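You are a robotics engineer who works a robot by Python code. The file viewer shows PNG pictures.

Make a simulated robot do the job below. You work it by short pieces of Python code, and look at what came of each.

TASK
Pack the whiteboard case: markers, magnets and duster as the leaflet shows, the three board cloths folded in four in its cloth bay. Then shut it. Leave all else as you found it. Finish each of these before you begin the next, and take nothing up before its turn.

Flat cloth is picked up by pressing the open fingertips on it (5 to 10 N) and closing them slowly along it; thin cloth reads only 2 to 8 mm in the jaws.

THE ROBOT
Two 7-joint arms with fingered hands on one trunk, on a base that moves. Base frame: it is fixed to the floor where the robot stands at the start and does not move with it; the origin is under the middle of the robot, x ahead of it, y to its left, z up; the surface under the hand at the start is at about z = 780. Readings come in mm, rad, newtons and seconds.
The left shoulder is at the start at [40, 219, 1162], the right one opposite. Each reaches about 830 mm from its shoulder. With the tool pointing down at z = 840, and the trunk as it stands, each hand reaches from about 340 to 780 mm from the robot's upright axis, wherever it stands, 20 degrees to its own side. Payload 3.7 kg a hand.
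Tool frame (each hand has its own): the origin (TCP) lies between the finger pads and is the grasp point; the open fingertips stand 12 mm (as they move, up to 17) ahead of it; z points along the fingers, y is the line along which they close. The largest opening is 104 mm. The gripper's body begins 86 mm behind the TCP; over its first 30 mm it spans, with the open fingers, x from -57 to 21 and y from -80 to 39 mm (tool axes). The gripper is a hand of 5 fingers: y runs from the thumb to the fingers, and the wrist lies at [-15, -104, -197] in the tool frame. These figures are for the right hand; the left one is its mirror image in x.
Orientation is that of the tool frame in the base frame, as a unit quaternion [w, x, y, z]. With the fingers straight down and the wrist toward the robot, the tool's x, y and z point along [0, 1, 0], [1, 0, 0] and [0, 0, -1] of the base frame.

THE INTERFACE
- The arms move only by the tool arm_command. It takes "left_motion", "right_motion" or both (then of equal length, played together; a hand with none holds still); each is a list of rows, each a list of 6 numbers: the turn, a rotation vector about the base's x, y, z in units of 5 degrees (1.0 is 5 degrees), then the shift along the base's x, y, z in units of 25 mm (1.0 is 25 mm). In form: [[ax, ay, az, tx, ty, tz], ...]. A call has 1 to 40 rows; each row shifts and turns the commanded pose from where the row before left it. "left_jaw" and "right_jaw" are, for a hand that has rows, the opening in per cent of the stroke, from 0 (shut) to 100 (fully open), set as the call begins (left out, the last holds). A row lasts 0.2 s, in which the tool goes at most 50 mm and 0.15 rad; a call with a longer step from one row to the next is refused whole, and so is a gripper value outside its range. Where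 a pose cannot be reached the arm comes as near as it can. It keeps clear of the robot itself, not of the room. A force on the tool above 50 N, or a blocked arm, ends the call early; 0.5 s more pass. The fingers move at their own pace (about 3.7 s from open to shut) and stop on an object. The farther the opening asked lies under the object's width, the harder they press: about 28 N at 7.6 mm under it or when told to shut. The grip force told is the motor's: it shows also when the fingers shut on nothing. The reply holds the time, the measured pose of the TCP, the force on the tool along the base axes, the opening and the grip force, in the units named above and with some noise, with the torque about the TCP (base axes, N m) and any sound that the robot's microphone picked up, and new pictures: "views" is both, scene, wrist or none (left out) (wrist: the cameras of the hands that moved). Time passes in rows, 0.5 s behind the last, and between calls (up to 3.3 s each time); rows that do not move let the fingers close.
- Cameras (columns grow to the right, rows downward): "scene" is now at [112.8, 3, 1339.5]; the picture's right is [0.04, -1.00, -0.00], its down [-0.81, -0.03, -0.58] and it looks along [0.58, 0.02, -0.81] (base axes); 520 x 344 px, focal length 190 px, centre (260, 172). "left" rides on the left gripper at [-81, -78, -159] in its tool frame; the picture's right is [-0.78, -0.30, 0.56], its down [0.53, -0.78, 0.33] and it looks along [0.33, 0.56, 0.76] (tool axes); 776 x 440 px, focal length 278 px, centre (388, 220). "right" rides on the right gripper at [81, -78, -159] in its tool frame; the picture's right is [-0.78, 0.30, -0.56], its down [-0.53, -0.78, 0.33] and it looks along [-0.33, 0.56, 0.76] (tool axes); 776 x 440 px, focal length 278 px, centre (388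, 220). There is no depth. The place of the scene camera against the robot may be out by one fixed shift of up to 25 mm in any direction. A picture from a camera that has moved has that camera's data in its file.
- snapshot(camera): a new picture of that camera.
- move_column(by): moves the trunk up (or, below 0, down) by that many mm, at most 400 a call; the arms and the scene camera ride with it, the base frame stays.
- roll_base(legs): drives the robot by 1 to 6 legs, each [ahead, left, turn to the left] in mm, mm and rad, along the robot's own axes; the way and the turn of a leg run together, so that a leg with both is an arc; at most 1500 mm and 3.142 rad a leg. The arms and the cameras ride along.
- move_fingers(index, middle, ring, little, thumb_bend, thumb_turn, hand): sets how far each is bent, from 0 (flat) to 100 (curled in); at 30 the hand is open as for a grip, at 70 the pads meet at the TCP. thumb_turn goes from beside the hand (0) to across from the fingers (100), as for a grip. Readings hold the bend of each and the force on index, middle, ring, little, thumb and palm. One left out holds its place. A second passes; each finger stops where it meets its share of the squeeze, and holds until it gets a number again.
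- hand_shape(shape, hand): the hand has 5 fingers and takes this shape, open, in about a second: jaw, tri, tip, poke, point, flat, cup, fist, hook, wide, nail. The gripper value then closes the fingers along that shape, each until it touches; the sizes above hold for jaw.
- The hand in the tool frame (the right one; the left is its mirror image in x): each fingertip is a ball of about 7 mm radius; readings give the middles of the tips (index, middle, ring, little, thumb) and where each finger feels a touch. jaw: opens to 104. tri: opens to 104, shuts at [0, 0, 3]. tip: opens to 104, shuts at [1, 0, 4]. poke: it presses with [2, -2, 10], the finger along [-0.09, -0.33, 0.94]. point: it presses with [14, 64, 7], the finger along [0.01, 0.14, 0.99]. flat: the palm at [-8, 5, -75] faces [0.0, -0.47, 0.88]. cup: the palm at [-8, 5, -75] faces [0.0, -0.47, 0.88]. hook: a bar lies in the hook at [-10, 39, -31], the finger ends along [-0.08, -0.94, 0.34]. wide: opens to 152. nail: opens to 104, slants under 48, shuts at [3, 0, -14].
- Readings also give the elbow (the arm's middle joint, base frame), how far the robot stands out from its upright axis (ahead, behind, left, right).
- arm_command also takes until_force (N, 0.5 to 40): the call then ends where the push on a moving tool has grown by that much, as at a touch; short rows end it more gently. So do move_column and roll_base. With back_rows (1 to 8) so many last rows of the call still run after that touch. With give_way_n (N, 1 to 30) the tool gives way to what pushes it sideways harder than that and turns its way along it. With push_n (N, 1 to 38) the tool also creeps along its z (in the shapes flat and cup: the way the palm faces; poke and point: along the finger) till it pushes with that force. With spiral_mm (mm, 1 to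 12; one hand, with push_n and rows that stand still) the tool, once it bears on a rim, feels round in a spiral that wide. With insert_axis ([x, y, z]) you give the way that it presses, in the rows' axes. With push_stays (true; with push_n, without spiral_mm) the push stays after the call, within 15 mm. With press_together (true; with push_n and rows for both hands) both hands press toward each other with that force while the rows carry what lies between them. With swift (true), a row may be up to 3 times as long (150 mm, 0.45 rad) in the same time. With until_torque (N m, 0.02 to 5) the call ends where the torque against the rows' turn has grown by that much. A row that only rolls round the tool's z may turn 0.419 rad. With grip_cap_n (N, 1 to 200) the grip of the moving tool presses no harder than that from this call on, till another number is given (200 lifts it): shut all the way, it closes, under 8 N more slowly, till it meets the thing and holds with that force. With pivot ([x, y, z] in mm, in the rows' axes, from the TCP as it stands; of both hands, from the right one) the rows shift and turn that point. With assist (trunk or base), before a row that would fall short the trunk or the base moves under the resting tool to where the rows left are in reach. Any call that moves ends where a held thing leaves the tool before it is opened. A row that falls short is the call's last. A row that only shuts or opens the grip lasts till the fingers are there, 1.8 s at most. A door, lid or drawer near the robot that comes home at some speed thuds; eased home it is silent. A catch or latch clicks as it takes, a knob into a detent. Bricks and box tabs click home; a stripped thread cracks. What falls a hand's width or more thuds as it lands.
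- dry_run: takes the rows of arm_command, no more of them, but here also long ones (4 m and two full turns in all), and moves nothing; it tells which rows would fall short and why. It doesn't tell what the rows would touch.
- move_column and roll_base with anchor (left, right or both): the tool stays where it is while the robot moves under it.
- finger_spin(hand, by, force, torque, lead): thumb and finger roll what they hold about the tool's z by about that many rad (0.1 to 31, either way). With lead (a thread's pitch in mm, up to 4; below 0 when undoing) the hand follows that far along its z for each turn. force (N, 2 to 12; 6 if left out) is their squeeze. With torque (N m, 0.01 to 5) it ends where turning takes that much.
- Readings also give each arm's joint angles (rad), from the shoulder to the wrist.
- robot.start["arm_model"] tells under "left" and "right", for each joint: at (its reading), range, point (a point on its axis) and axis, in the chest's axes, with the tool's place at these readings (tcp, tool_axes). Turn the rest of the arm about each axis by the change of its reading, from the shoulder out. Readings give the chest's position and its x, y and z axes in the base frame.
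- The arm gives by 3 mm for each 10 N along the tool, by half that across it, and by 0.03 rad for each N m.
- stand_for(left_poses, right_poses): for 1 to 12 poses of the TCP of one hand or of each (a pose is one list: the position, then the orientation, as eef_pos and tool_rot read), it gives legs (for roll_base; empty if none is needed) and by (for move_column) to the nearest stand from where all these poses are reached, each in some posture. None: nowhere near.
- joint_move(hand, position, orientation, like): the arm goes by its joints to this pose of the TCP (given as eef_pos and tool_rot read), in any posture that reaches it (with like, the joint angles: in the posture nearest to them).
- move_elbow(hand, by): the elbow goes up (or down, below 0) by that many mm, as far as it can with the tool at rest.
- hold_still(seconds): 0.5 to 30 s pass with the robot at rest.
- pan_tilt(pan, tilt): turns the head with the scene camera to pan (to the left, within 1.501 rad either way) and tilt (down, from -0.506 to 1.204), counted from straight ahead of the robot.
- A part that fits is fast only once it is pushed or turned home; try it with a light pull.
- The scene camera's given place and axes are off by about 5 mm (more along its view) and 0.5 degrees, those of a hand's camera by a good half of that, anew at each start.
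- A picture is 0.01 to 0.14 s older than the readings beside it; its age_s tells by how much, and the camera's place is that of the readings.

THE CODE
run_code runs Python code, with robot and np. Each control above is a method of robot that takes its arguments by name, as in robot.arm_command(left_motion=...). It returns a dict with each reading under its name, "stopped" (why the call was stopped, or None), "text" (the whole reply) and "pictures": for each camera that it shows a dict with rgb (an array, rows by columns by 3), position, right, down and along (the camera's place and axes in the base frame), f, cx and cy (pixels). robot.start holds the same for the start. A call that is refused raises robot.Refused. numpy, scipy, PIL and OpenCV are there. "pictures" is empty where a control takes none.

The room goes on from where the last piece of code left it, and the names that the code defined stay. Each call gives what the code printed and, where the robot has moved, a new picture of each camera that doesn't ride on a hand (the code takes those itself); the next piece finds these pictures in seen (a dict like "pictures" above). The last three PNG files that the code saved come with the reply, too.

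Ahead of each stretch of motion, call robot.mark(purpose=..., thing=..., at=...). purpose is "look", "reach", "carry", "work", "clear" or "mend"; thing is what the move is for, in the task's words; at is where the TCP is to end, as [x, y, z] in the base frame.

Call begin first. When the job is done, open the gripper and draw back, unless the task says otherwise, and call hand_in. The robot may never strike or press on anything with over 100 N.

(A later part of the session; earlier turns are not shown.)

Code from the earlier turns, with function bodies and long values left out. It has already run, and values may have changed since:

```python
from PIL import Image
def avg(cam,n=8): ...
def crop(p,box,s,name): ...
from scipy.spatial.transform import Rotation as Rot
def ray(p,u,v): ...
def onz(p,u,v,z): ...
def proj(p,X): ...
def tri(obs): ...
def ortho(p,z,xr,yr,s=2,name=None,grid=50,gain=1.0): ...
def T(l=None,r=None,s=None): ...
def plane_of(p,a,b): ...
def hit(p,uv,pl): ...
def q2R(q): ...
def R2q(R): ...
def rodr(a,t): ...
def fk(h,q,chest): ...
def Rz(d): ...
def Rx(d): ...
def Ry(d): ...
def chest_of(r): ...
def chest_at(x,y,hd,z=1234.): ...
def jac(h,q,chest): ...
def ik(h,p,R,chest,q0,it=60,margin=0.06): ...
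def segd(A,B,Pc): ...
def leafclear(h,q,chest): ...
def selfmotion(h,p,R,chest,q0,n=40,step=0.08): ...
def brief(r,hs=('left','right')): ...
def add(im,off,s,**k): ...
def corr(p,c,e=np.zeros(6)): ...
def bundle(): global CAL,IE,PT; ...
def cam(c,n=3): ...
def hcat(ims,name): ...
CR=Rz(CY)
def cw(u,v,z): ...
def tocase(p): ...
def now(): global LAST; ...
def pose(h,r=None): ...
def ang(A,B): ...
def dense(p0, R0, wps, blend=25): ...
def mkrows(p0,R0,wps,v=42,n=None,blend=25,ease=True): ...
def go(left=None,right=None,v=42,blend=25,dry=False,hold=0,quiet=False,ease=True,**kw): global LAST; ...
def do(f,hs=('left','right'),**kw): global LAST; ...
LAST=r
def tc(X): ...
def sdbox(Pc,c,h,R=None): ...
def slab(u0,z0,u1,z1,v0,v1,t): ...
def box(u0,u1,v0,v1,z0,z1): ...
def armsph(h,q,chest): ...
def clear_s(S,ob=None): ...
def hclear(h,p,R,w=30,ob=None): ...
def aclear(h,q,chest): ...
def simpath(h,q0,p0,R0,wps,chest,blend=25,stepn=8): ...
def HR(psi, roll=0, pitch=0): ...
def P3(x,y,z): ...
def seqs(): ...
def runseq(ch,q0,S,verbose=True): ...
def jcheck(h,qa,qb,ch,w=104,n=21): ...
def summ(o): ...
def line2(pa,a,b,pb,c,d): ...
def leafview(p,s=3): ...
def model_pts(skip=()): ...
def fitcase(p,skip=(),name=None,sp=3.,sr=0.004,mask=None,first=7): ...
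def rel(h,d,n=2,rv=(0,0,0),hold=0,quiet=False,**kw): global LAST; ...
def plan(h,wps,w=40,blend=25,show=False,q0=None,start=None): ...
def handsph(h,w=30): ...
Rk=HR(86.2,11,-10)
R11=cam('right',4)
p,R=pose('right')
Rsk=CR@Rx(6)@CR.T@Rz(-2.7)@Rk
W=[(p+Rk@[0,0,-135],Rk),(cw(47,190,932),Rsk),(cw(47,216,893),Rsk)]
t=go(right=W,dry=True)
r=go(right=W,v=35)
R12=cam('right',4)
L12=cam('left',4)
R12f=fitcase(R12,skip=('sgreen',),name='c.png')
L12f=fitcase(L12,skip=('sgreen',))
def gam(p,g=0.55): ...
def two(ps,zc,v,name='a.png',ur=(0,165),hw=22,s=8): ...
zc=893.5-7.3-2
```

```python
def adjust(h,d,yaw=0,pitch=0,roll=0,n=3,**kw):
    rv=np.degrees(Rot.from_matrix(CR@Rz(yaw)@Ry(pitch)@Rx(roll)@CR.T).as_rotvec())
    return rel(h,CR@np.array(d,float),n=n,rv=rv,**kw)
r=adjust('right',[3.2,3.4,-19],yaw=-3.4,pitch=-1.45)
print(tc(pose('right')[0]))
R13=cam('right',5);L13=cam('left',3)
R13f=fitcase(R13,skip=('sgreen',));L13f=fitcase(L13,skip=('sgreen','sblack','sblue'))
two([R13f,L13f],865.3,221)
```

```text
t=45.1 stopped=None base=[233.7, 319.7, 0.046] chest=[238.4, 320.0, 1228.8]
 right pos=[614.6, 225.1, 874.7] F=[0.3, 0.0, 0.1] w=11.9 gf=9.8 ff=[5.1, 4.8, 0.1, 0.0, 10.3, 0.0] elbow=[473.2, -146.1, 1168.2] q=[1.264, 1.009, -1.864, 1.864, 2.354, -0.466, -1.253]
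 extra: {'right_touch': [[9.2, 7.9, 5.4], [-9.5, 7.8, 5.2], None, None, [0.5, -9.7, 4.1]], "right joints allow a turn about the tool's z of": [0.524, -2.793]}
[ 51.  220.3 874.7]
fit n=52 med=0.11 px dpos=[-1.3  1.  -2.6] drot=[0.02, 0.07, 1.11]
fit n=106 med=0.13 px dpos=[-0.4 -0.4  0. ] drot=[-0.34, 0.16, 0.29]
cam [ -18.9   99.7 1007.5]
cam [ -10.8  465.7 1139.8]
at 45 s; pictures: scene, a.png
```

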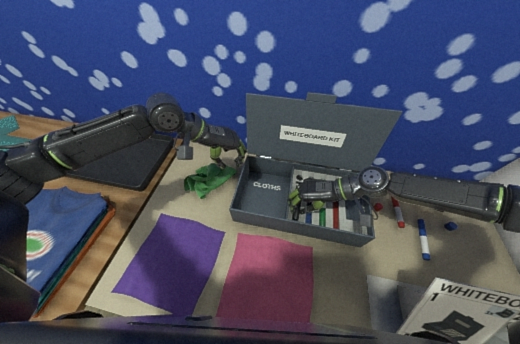

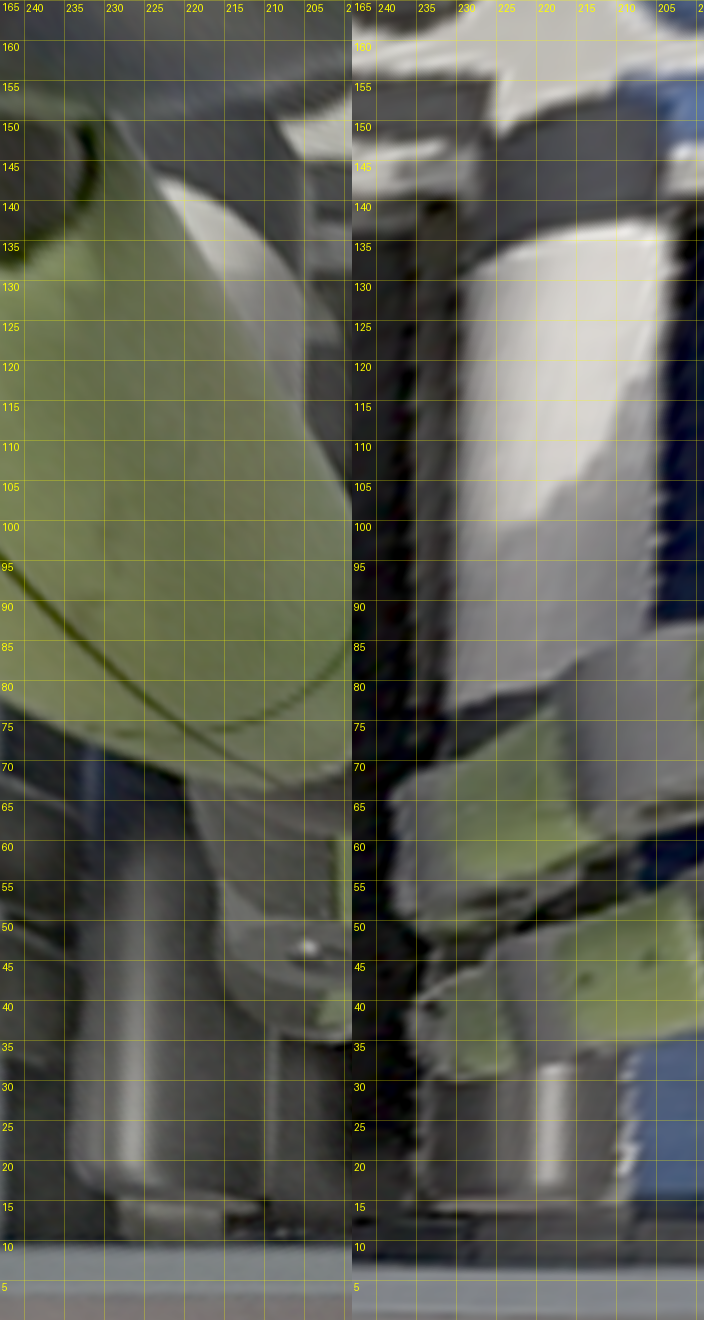

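```python
print(np.degrees(Rot.from_matrix(CR.T@pose('right')[1]@Rsk.T@CR).as_rotvec()),LAST['right_fingertips'])
def camrot(a,b): 
    A=np.array([a['right'],a['down'],a['along']]).T;B=np.array([b['right'],b['down'],b['along']]).T
    return np.degrees(Rot.from_matrix(CR.T@B@A.T@CR).as_rotvec())
print(camrot(R12,R13),camrot(R12f,R13f))
hcat([Image.fromarray(gam(p)['rgb']).crop((320,220,520,360)).resize((800,560),Image.BICUBIC) for p in(R12,R13)],'a.png')
hcat([Image.fromarray(gam(p)['rgb']).crop((400,40,580,170)).resize((780,563),Image.BICUBIC) for p in(L12,L13)],'b.png')
```

```text
[ 0.  -1.9 -3.6] [[8.8, 12.1, 3.8], [-9.4, 13.0, 3.9], [-24.8, -4.2, -66.8], [-36.8, -5.9, -71.5], [0.9, -15.1, 3.6]]
[ 0.  -1.6 -3.6] [ 0.  -1.6 -3.6]
at 45 s; pictures: a.png, b.png
```

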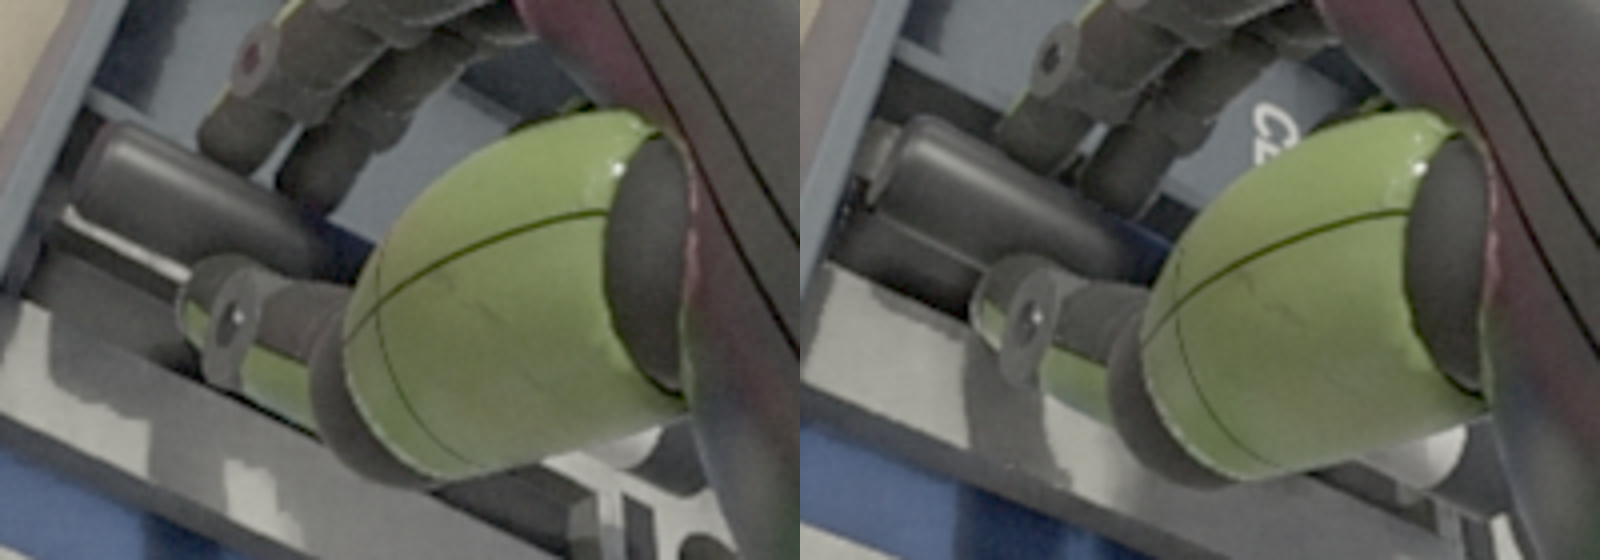

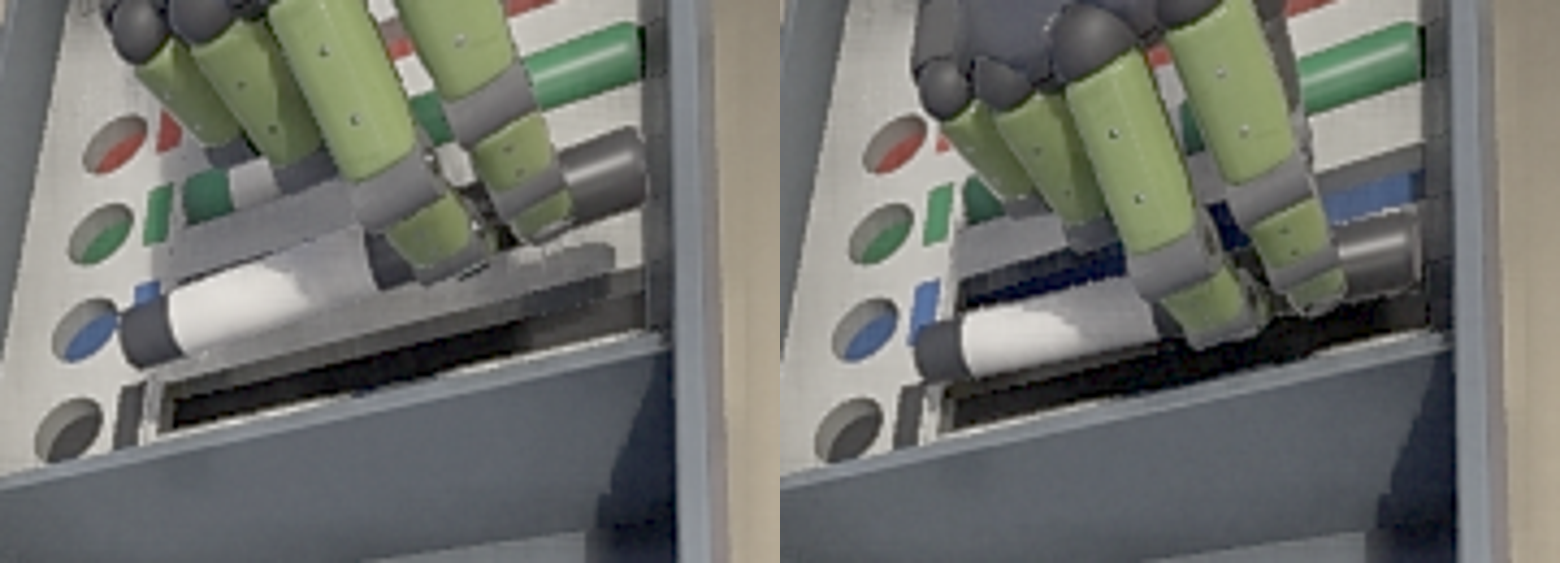

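```python
r=adjust('right',[-0.4,0.8,-11],yaw=2.6,n=3,until_force=3)
print(tc(pose('right')[0]))
R14=cam('right',4);L14=cam('left',3)
R14f=fitcase(R14,skip=('sgreen',));L14f=fitcase(L14,skip=('sgreen','sblack','sblue'))
two([R14f,L14f],pose('right')[0][2]-9.4,221)
```

```text
t=46.3 stopped=None base=[233.7, 319.7, 0.046] chest=[238.3, 320.2, 1228.1]
 right pos=[614.1, 226.1, 864.3] F=[0.4, 0.2, 1.4] w=12.2 gf=9.8 ff=[5.1, 5.5, 0.0, 0.0, 12.4, 0.0] elbow=[480.0, -140.2, 1163.2] q=[1.251, 0.979, -1.869, 1.813, 2.409, -0.508, -1.339]
 extra: {'right_touch': [[8.2, 7.8, 5.1], [-8.4, 7.7, 5.0], None, None, [-0.1, -9.5, 5.0]], "right joints allow a turn about the tool's z of": [0.524, -2.618]}
[ 50.4 221.2 864.3]
fit n=51 med=0.11 px dpos=[-1.9  1.1 -2. ] drot=[0.04, 0.1, 1.06]
fit n=103 med=0.12 px dpos=[-0.5 -0.1  0.3] drot=[-0.33, 0.14, 0.26]
cam [-14.   97.6 997.6]
cam [ -11.1  466.2 1140.2]
at 46 s; pictures: scene, a.png
```

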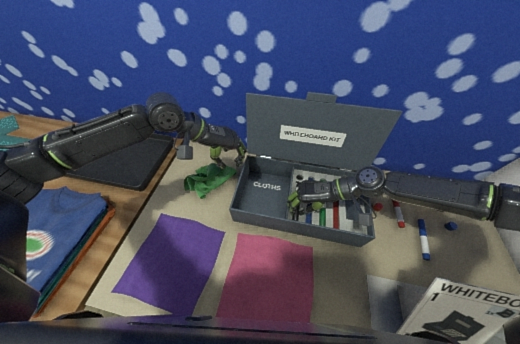

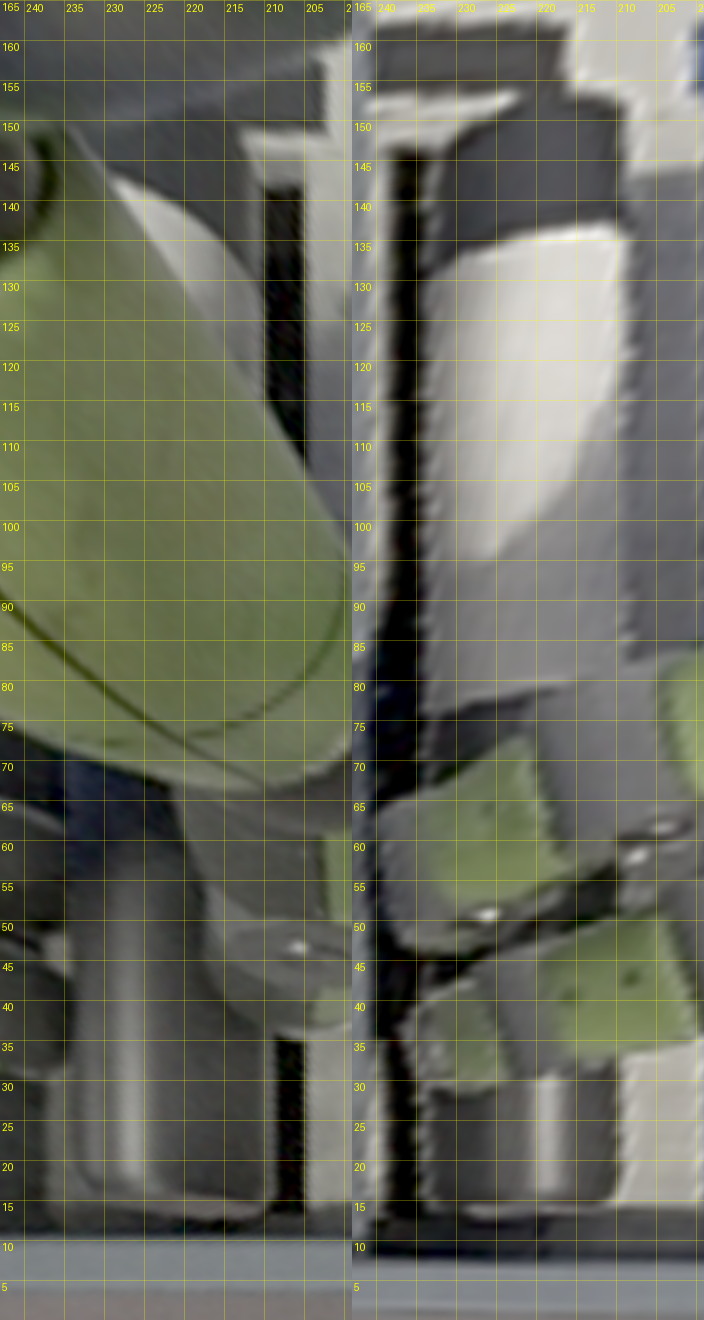

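```python
r=rel('right',[0,0,0],n=1,right_jaw=21)
L15=cam('left',3);crop(gam(L15,0.7),(400,40,620,200),5,'b.png')
crop(gam(cam('right',3)),(300,200,540,380),4,'a.png')
```

```text
t=47.6 stopped=None base=[233.7, 319.7, 0.046] chest=[238.2, 320.3, 1228.1]
 right pos=[614.3, 226.1, 864.8] F=[0.4, 0.4, 3.0] w=21.7 gf=0.1 ff=[0.0, 0.4, 0.1, 0.0, 2.7, 0.0] elbow=[480.0, -140.2, 1163.2] q=[1.253, 0.979, -1.869, 1.815, 2.409, -0.506, -1.337]
 extra: {'left_mean force': [0.06, 0.21, -0.08], 'right_mean force': [0.36, 0.32, 2.05], 'right_touch': [None, [-8.8, 25.3, 7.1], None, None, [-4.6, -18.5, 11.0]], "right joints allow a turn about the tool's z of": [0.524, -2.618]}
at 48 s; pictures: scene, b.png, a.png
```

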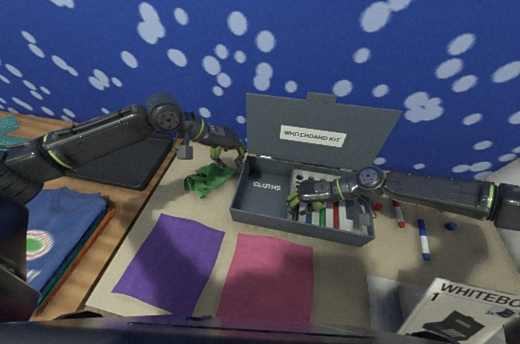

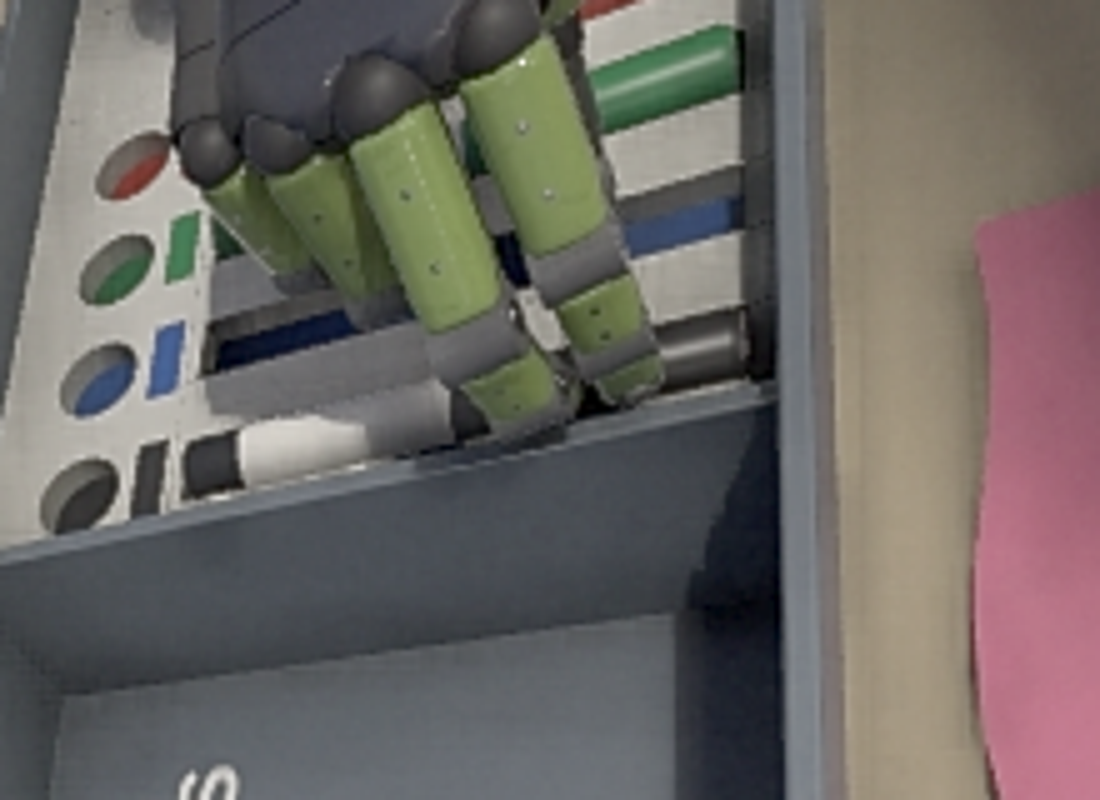

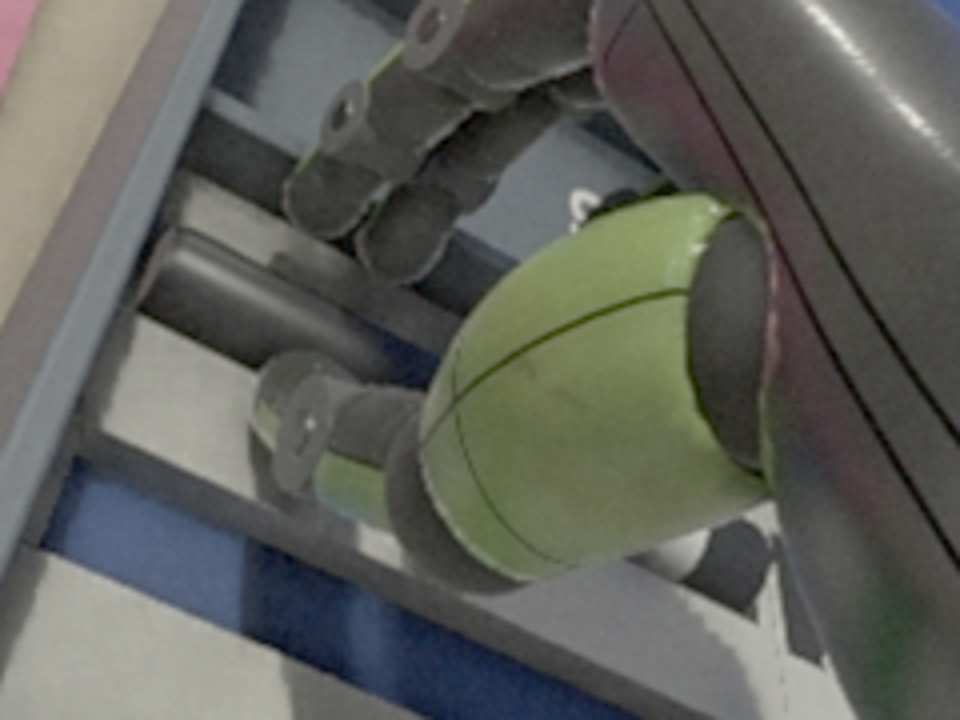

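```python
p,R=pose('right');Rr=HR(-94.7);pr=P3(684,-146,796)
W=[(p+R@[0,0,-70],R),(cw(70,110,960),HR(20,0,-5)),(cw(120,-60,955),HR(-55)),(pr+[-8,-5,105],Rr),(pr+[0,0,60],Rr)]
q=plan('right',W,w=30,show=6)
plan('right',[(pr,Rr)],q0=q,start=W[-1])
t=go(right=W,dry=True)
```

```text
right fail 0 arm (66.3, 'leaf', 7) hand (-3.0, 'div', 19) @0/118 lim 0.14 j4 jump 0.10 min|q6| 0.33 q [1.59, 1.07, -2.2, 1.61, 1.06, -1.42, 2.43] elbow [ 467. -158. 1221.]
    [614. 226. 865.] [1.25, 0.97, -1.87, 1.8, 2.41, -0.51, -1.34] (66.3, 'leaf', 7) (-3.0, 'div', 19)
    [620. 208. 919.] [1.39, 1.06, -1.87, 1.88, 2.4, -0.6, -1.24] (86.8, 'leaf', 7) (53.4, 'front', 13)
    [621. 193. 935.] [1.52, 1.13, -1.97, 1.98, 2.27, -0.51, -1.0] (101.2, 'leaf', 7) (63.4, 'front', 13)
    [621. 178. 939.] [1.69, 1.17, -2.15, 2.07, 2.03, -0.39, -0.63] (119.7, 'leaf', 13) (66.2, 'front', 13)
    [621. 164. 944.] [1.89, 1.18, -2.36, 2.16, 1.63, -0.33, -0.09] (122.0, 'leaf', 15) (69.5, 'front', 13)
    [621. 150. 948.] [1.93, 1.22, -2.35, 2.23, 1.22, -0.44, 0.42] (110.6, 'leaf', 17) (73.2, 'front', 13)
    [621. 136. 953.] [1.91, 1.25, -2.29, 2.29, 1.03, -0.61, 0.73] (106.9, 'leaf', 17) (77.5, 'front', 13)
    [621. 122. 957.] [1.92, 1.25, -2.26, 2.34, 0.94, -0.78, 0.96] (109.1, 'leaf', 17) (82.0, 'front', 13)
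    [623. 104. 960.] [1.92, 1.26, -2.24, 2.37, 0.88, -0.92, 1.13] (109.5, 'leaf', 17) (85.5, 'front', 13)
    [627.  79. 959.] [1.91, 1.3, -2.23, 2.38, 0.82, -1.01, 1.28] (103.4, 'leaf', 17) (87.8, 'front', 13)
    [631.  55. 958.] [1.91, 1.32, -2.23, 2.37, 0.78, -1.11, 1.42] (100.0, 'leaf', 17) (78.3, 'rwall', 19)
    [635.  31. 958.] [1.9, 1.34, -2.22, 2.36, 0.76, -1.2, 1.56] (99.2, 'leaf', 17) (68.9, 'rwall', 19)
    [640.   7. 957.] [1.89, 1.34, -2.22, 2.33, 0.75, -1.29, 1.68] (101.0, 'leaf', 17) (67.4, 'rwall', 18)
    [644. -18. 956.] [1.89, 1.34, -2.21, 2.3, 0.76, -1.37, 1.81] (105.7, 'leaf', 17) (68.8, 'rwall', 13)
    [648. -42. 956.] [1.88, 1.32, -2.21, 2.24, 0.79, -1.45, 1.92] (113.6, 'leaf', 17) (72.2, 'rwall', 13)
    [653. -66. 952.] [1.87, 1.3, -2.2, 2.17, 0.83, -1.5, 2.03] (123.9, 'leaf', 17) (78.0, 'rwall', 13)
    [659. -90. 938.] [1.83, 1.27, -2.2, 2.06, 0.88, -1.52, 2.15] (126.3, 'leaf', 7) (75.9, 'lid', 24)
    [ 666. -113.  924.] [1.78, 1.23, -2.2, 1.94, 0.94, -1.53, 2.25] (120.4, 'lid', 19) (44.0, 'lid', 24)
    [ 672. -137.  910.] [1.74, 1.18, -2.19, 1.8, 1.02, -1.53, 2.34] (96.8, 'lid', 19) (27.8, 'lid', 24)
    [ 680. -148.  877.] [1.65, 1.11, -2.19, 1.66, 1.06, -1.47, 2.41] (75.7, 'lid', 19) (31.4, 'lid', 24)
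right fail 0 arm (55.6, 'lid', 19) hand (26.7, 'lid', 24) @4/8 lim 0.35 j3 jump 0.03 min|q6| 1.29 q [1.45, 0.97, -2.21, 1.47, 1.05, -1.29, 2.49] elbow [ 487. -140. 1193.]
30 rows: every row is in reach
right fingertips at the last pose, as now bent (base frame): [[691.0, -163.0, 850.0], [674.0, -162.0, 851.0], [659.0, -140.0, 920.0], [647.0, -137.0, 925.0], [686.0, -128.0, 851.0]]
at 48 s; pictures: scene
```

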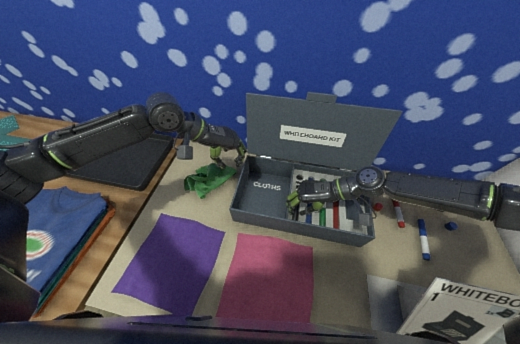

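```python
robot.mark(purpose='reach',thing='red marker',at=pr.tolist())
r=go(right=W)
R16=cam('right',4);crop(gam(R16,0.75),(0,0,776,440),2,'a.png')
ortho(gam(R16),791,(600,770),(-190,-100),6,'c.png',grid=10)
L16=cam('left',3);crop(gam(L16,0.7),(400,0,620,200),5,'b.png')
```

```text
t=54.1 stopped=None base=[233.7, 319.7, 0.046] chest=[238.7, 319.4, 1228.6]
 right pos=[683.5, -146.1, 853.5] F=[0.1, -0.5, -0.1] w=21.0 gf=0.0 ff=[0.0, 0.0, 0.0, 0.0, 0.0, 0.1] elbow=[453.1, -166.1, 1200.0] q=[1.433, 1.115, -1.97, 1.62, 0.984, -1.497, 2.388]
 extra: {"right joints allow a turn about the tool's z of": [1.222, -1.571]}
at 54 s; pictures: scene, a.png, c.png, b.png
```

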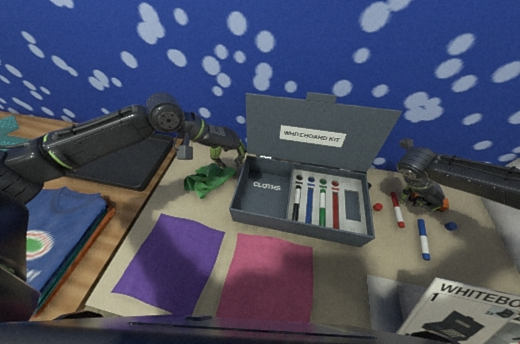

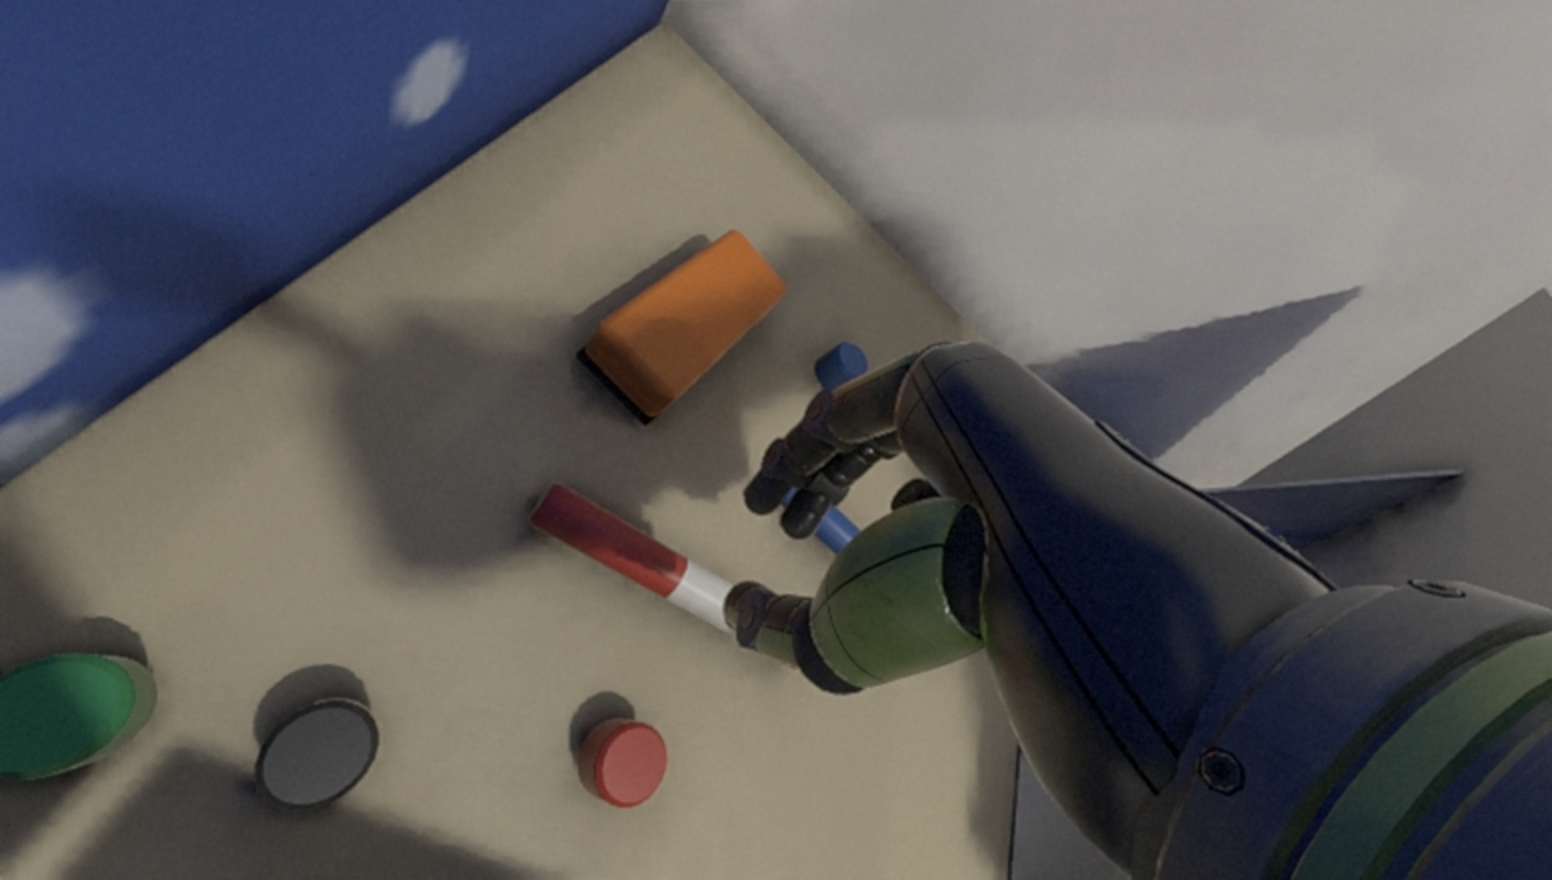

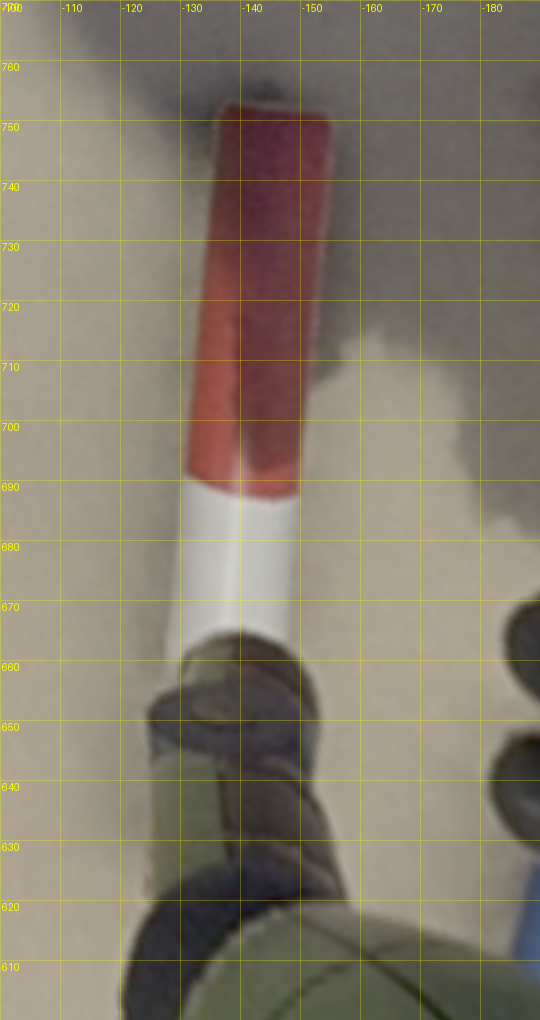

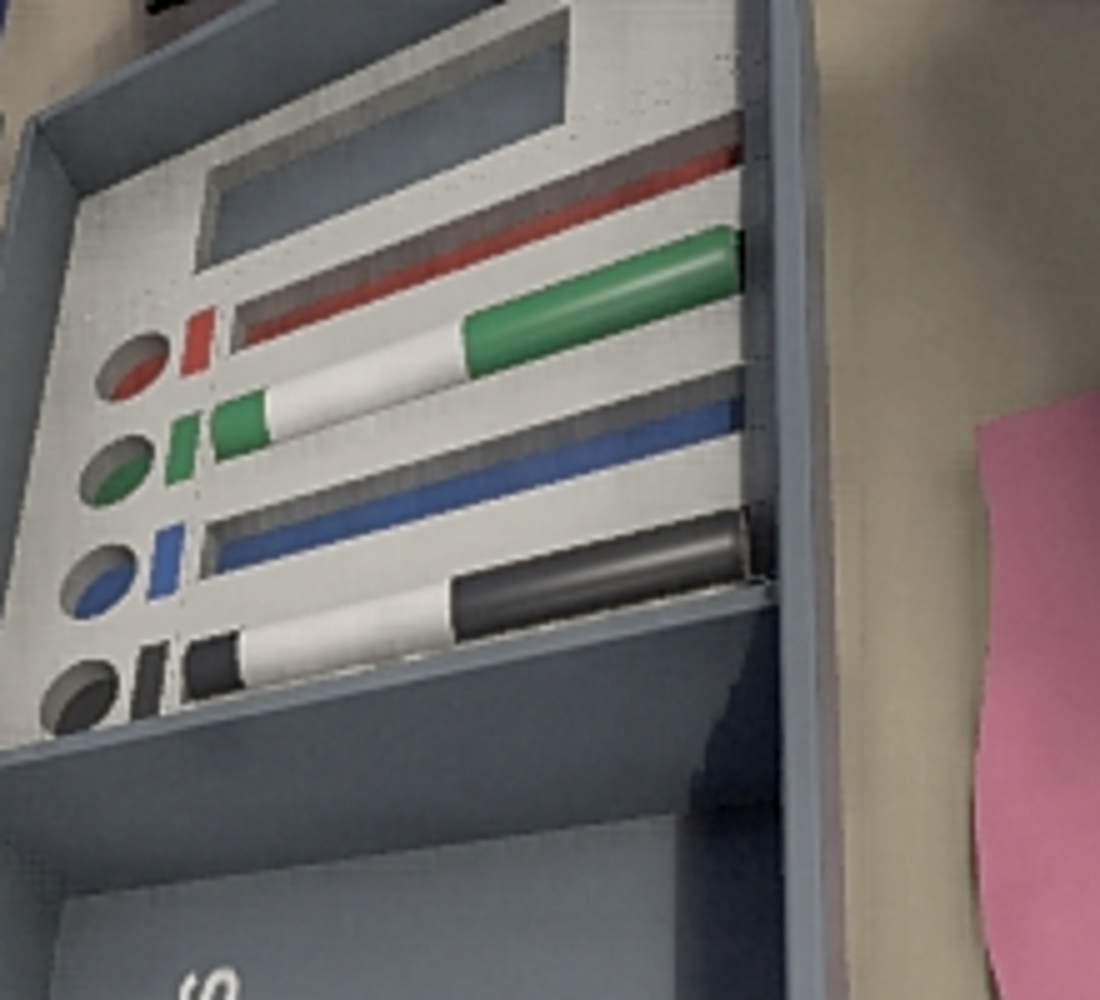

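```python
Rr=HR(-95.0);pr=P3(684,-140.3,792.5)
plan('right',[(pr,Rr)],w=30)
r=go(right=[(pr+[0,0,12],Rr)],right_jaw=30,v=25,quiet=True)
r=go(right=[(pr,Rr)],v=5,until_force=3,ease=False)
r=rel('right',[0,0,0],n=1,right_jaw=0,grip_cap_n=10);print(r['right_fingertips'])
R17=cam('right',4);crop(gam(R17,.7),(180,130,560,400),4,'a.png')
p,R=pose('right');Rs=HR(83.5)
W=[(p+[0,0,115],R),(cw(120,-90,950),HR(-60)),(cw(82,50,945),HR(40)),(cw(82,95,915),Rs),(cw(82,95.5,880),Rs)]
q=plan('right',W,w=14,show=8)
```

```text
right fail 0 arm (53.2, 'lid', 19) hand (21.6, 'lid', 24) @6/8 lim 0.52 j6 jump 0.02 min|q6| 1.38 q [1.3, 1.0, -2.0, 1.47, 0.96, -1.38, 2.46] elbow [ 476. -146. 1171.]
t=56.9 stopped=stopped in row 3 (right hand): the force on the tool changed by as much as was asked; the commanded pose now lies on the row's line, as far along as the tool got base=[233.7, 319.7, 0.046] chest=[238.4, 319.6, 1227.2]
 right pos=[683.2, -140.3, 793.2] F=[-0.2, -0.7, 0.9] w=29.7 gf=0.1 ff=[0.1, 0.0, 0.0, 0.0, 1.0, 0.0] elbow=[475.0, -146.9, 1175.0] q=[1.328, 1.011, -2.03, 1.496, 0.967, -1.374, 2.48]
 extra: {'right_touch': [None, None, None, None, [4.6, -27.1, 12.2]], "right joints allow a turn about the tool's z of": [1.396, -1.745], 'stopped in row 3 (right hand)': "the force on the tool changed by as much as was asked; the commanded pose now lies on the row's line, as far along as the tool got"}
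t=58.4 stopped=None base=[233.7, 319.7, 0.046] chest=[238.5, 319.6, 1227.2]
 right pos=[683.7, -140.8, 793.4] F=[0.0, -0.4, -0.2] w=12.6 gf=10.4 ff=[6.2, 4.1, 0.0, 0.0, 10.3, 0.1] elbow=[475.0, -146.9, 1175.0] q=[1.328, 1.011, -2.03, 1.496, 0.967, -1.374, 2.48]
 extra: {'left_mean force': [0.12, 0.2, -0.15], 'right_mean force': [0.15, -0.39, 0.74], 'right_touch': [[7.7, 7.3, 3.9], [-9.2, 8.5, 3.9], None, None, [0.4, -9.4, 3.3]], "right joints allow a turn about the tool's z of": [1.396, -1.745]}
[[9.3, 12.5, 5.1], [-8.6, 13.9, 4.3], [-25.0, -7.0, -60.3], [-35.3, -8.8, -66.5], [0.3, -15.1, 2.9]]
right fail 0 arm (53.8, 'lid', 19) hand (21.2, 'lid', 24) @14/119 lim 0.21 j4 jump 0.05 min|q6| 0.63 q [1.51, 1.19, -2.0, 1.87, 2.03, -0.68, -1.09] elbow [ 435. -177. 1210.]
    [ 684. -141.  793.] [1.33, 1.0, -2.03, 1.48, 0.97, -1.37, 2.48] (53.8, 'lid', 19) (21.5, 'lid', 24)
    [ 684. -141.  873.] [1.5, 1.12, -1.99, 1.65, 1.01, -1.54, 2.4] (69.7, 'lid', 19) (23.0, 'lid', 24)
    [ 676. -130.  918.] [1.6, 1.21, -1.98, 1.82, 0.97, -1.61, 2.29] (96.9, 'lid', 19) (23.1, 'lid', 24)
    [ 662. -110.  934.] [1.64, 1.3, -1.99, 2.0, 0.87, -1.58, 2.14] (107.5, 'leaf', 7) (59.6, 'lid', 24)
    [649. -90. 949.] [1.68, 1.39, -1.99, 2.15, 0.8, -1.52, 1.96] (109.4, 'leaf', 7) (96.0, 'rwall', 13)
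    [645. -70. 949.] [1.69, 1.44, -2.01, 2.23, 0.73, -1.41, 1.79] (103.7, 'leaf', 13) (84.1, 'rwall', 13)
    [642. -50. 949.] [1.69, 1.49, -2.02, 2.28, 0.69, -1.27, 1.6] (92.2, 'leaf', 17) (73.4, 'rwall', 13)
    [639. -30. 948.] [1.69, 1.53, -2.02, 2.3, 0.69, -1.12, 1.39] (84.7, 'leaf', 17) (63.8, 'rwall', 18)
    [636. -10. 947.] [1.69, 1.56, -2.03, 2.31, 0.74, -0.97, 1.15] (82.2, 'leaf', 17) (58.5, 'rwall', 18)
    [633.  10. 947.] [1.69, 1.57, -2.03, 2.29, 0.85, -0.83, 0.87] (84.9, 'leaf', 17) (57.7, 'rwall', 19)
    [630.  30. 946.] [1.69, 1.55, -2.03, 2.26, 1.03, -0.73, 0.54] (90.4, 'leaf', 13) (59.3, 'rwall', 13)
    [627.  50. 945.] [1.7, 1.51, -2.03, 2.22, 1.26, -0.66, 0.18] (95.4, 'leaf', 13) (64.1, 'rwall', 13)
    [628.  65. 937.] [1.69, 1.44, -2.04, 2.14, 1.53, -0.63, -0.23] (101.0, 'leaf', 12) (64.4, 'rwall', 13)
    [629.  79. 927.] [1.65, 1.35, -2.03, 2.04, 1.79, -0.65, -0.62] (106.9, 'leaf', 7) (66.9, 'rwall', 13)
    [631.  93. 917.] [1.6, 1.25, -1.99, 1.95, 1.98, -0.73, -0.96] (104.4, 'leaf', 7) (70.4, 'front', 18)
at 58 s; pictures: scene, a.png
```

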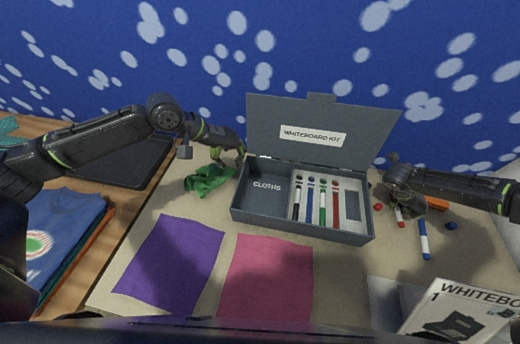

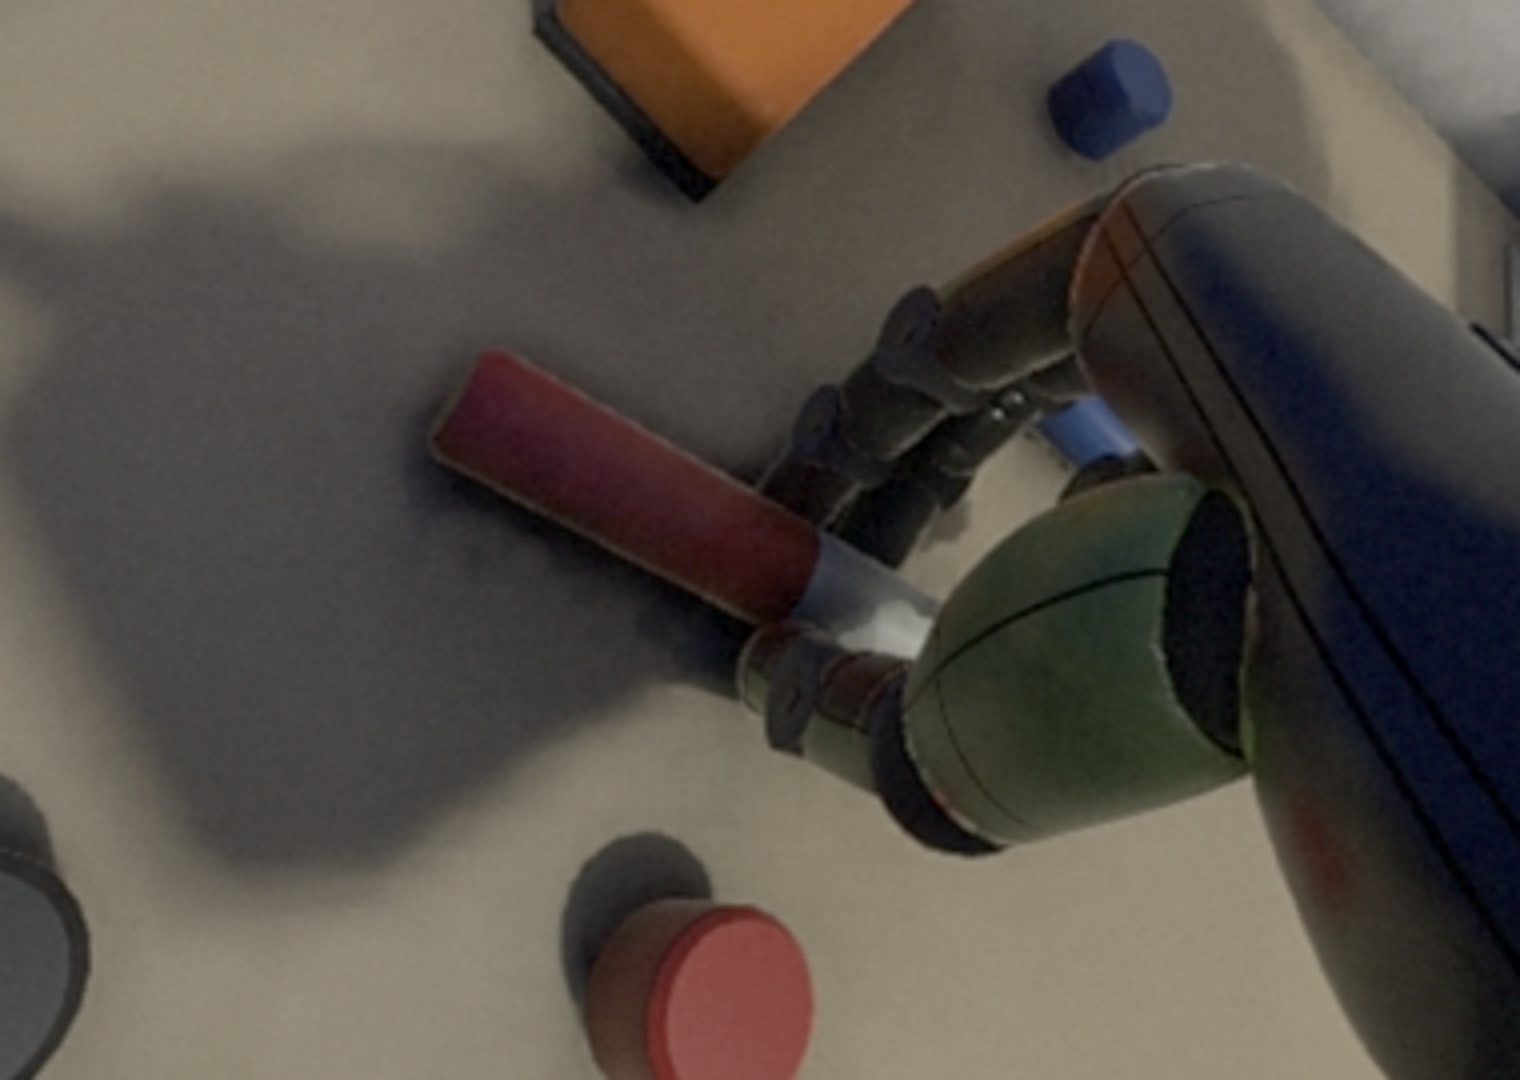

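```python
Rs=HR(82.5)
W=[(p+[-4,-4,115],R),(cw(120,-90,950),HR(-60)),(cw(84,50,945),HR(45)),(cw(84.5,94.5,915),Rs),(cw(84.5,94.5,872),Rs)]
t=go(right=W,dry=True);assert t.startswith('every')
robot.mark(purpose='carry',thing='red marker',at=cw(84,95,861).tolist())
r=go(right=W);print(tc(pose('right')[0]),r['right_fingertips'])
def look2(v,skip,dz=4,**k):
    global Rf,Lf
    Rf=fitcase(cam('right',4),skip=skip);Lf=fitcase(cam('left',3),skip=skip)
    zc=pose('right')[0][2]-dz+Rf['e'][2];print('zc',zc);two([Rf,Lf],zc,v,**k)
look2(95.5,('sgreen','sblack'))
crop(gam(Rf,.7),(150,130,560,440),3.5,'b.png')
```

```text
30 rows: every row is in reach
right fingertips at the last pose, as now bent (base frame): [[626.0, 110.0, 868.0], [644.0, 109.0, 869.0], [657.0, 86.0, 933.0], [667.0, 84.0, 939.0], [631.0, 81.0, 870.0]]
t=64.8 stopped=None base=[233.7, 319.7, 0.046] chest=[238.5, 319.8, 1227.5]
 right pos=[632.9, 95.9, 872.5] F=[0.0, -0.5, -0.3] w=12.2 gf=10.1 ff=[5.3, 4.3, 0.1, 0.0, 9.6, 0.0] elbow=[433.9, -177.0, 1209.0] q=[1.489, 1.19, -2.004, 1.871, 2.007, -0.66, -1.077]
 extra: {'right_touch': [[7.0, 9.2, 4.1], [-9.1, 8.1, 3.3], None, None, [-1.0, -11.5, 3.0]], "right joints allow a turn about the tool's z of": [0.349, -2.793]}
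[ 83.8  94.  872.5] [[9.0, 12.3, 3.6], [-9.4, 12.8, 4.7], [-25.0, -5.6, -65.4], [-37.4, -5.3, -70.2], [-0.5, -16.0, 2.8]]
fit n=30 med=0.08 px dpos=[-2.9  0.5 -2.8] drot=[-0.01, 0.02, 0.85]
fit n=151 med=0.11 px dpos=[-0.9 -1.   1.1] drot=[-0.19, 0.14, 0.36]
zc 865.7040107084841
cam [  -4.4   18.3 1027.3]
cam [ -11.1  464.8 1141.1]
at 65 s; pictures: scene, a.png, b.png
```

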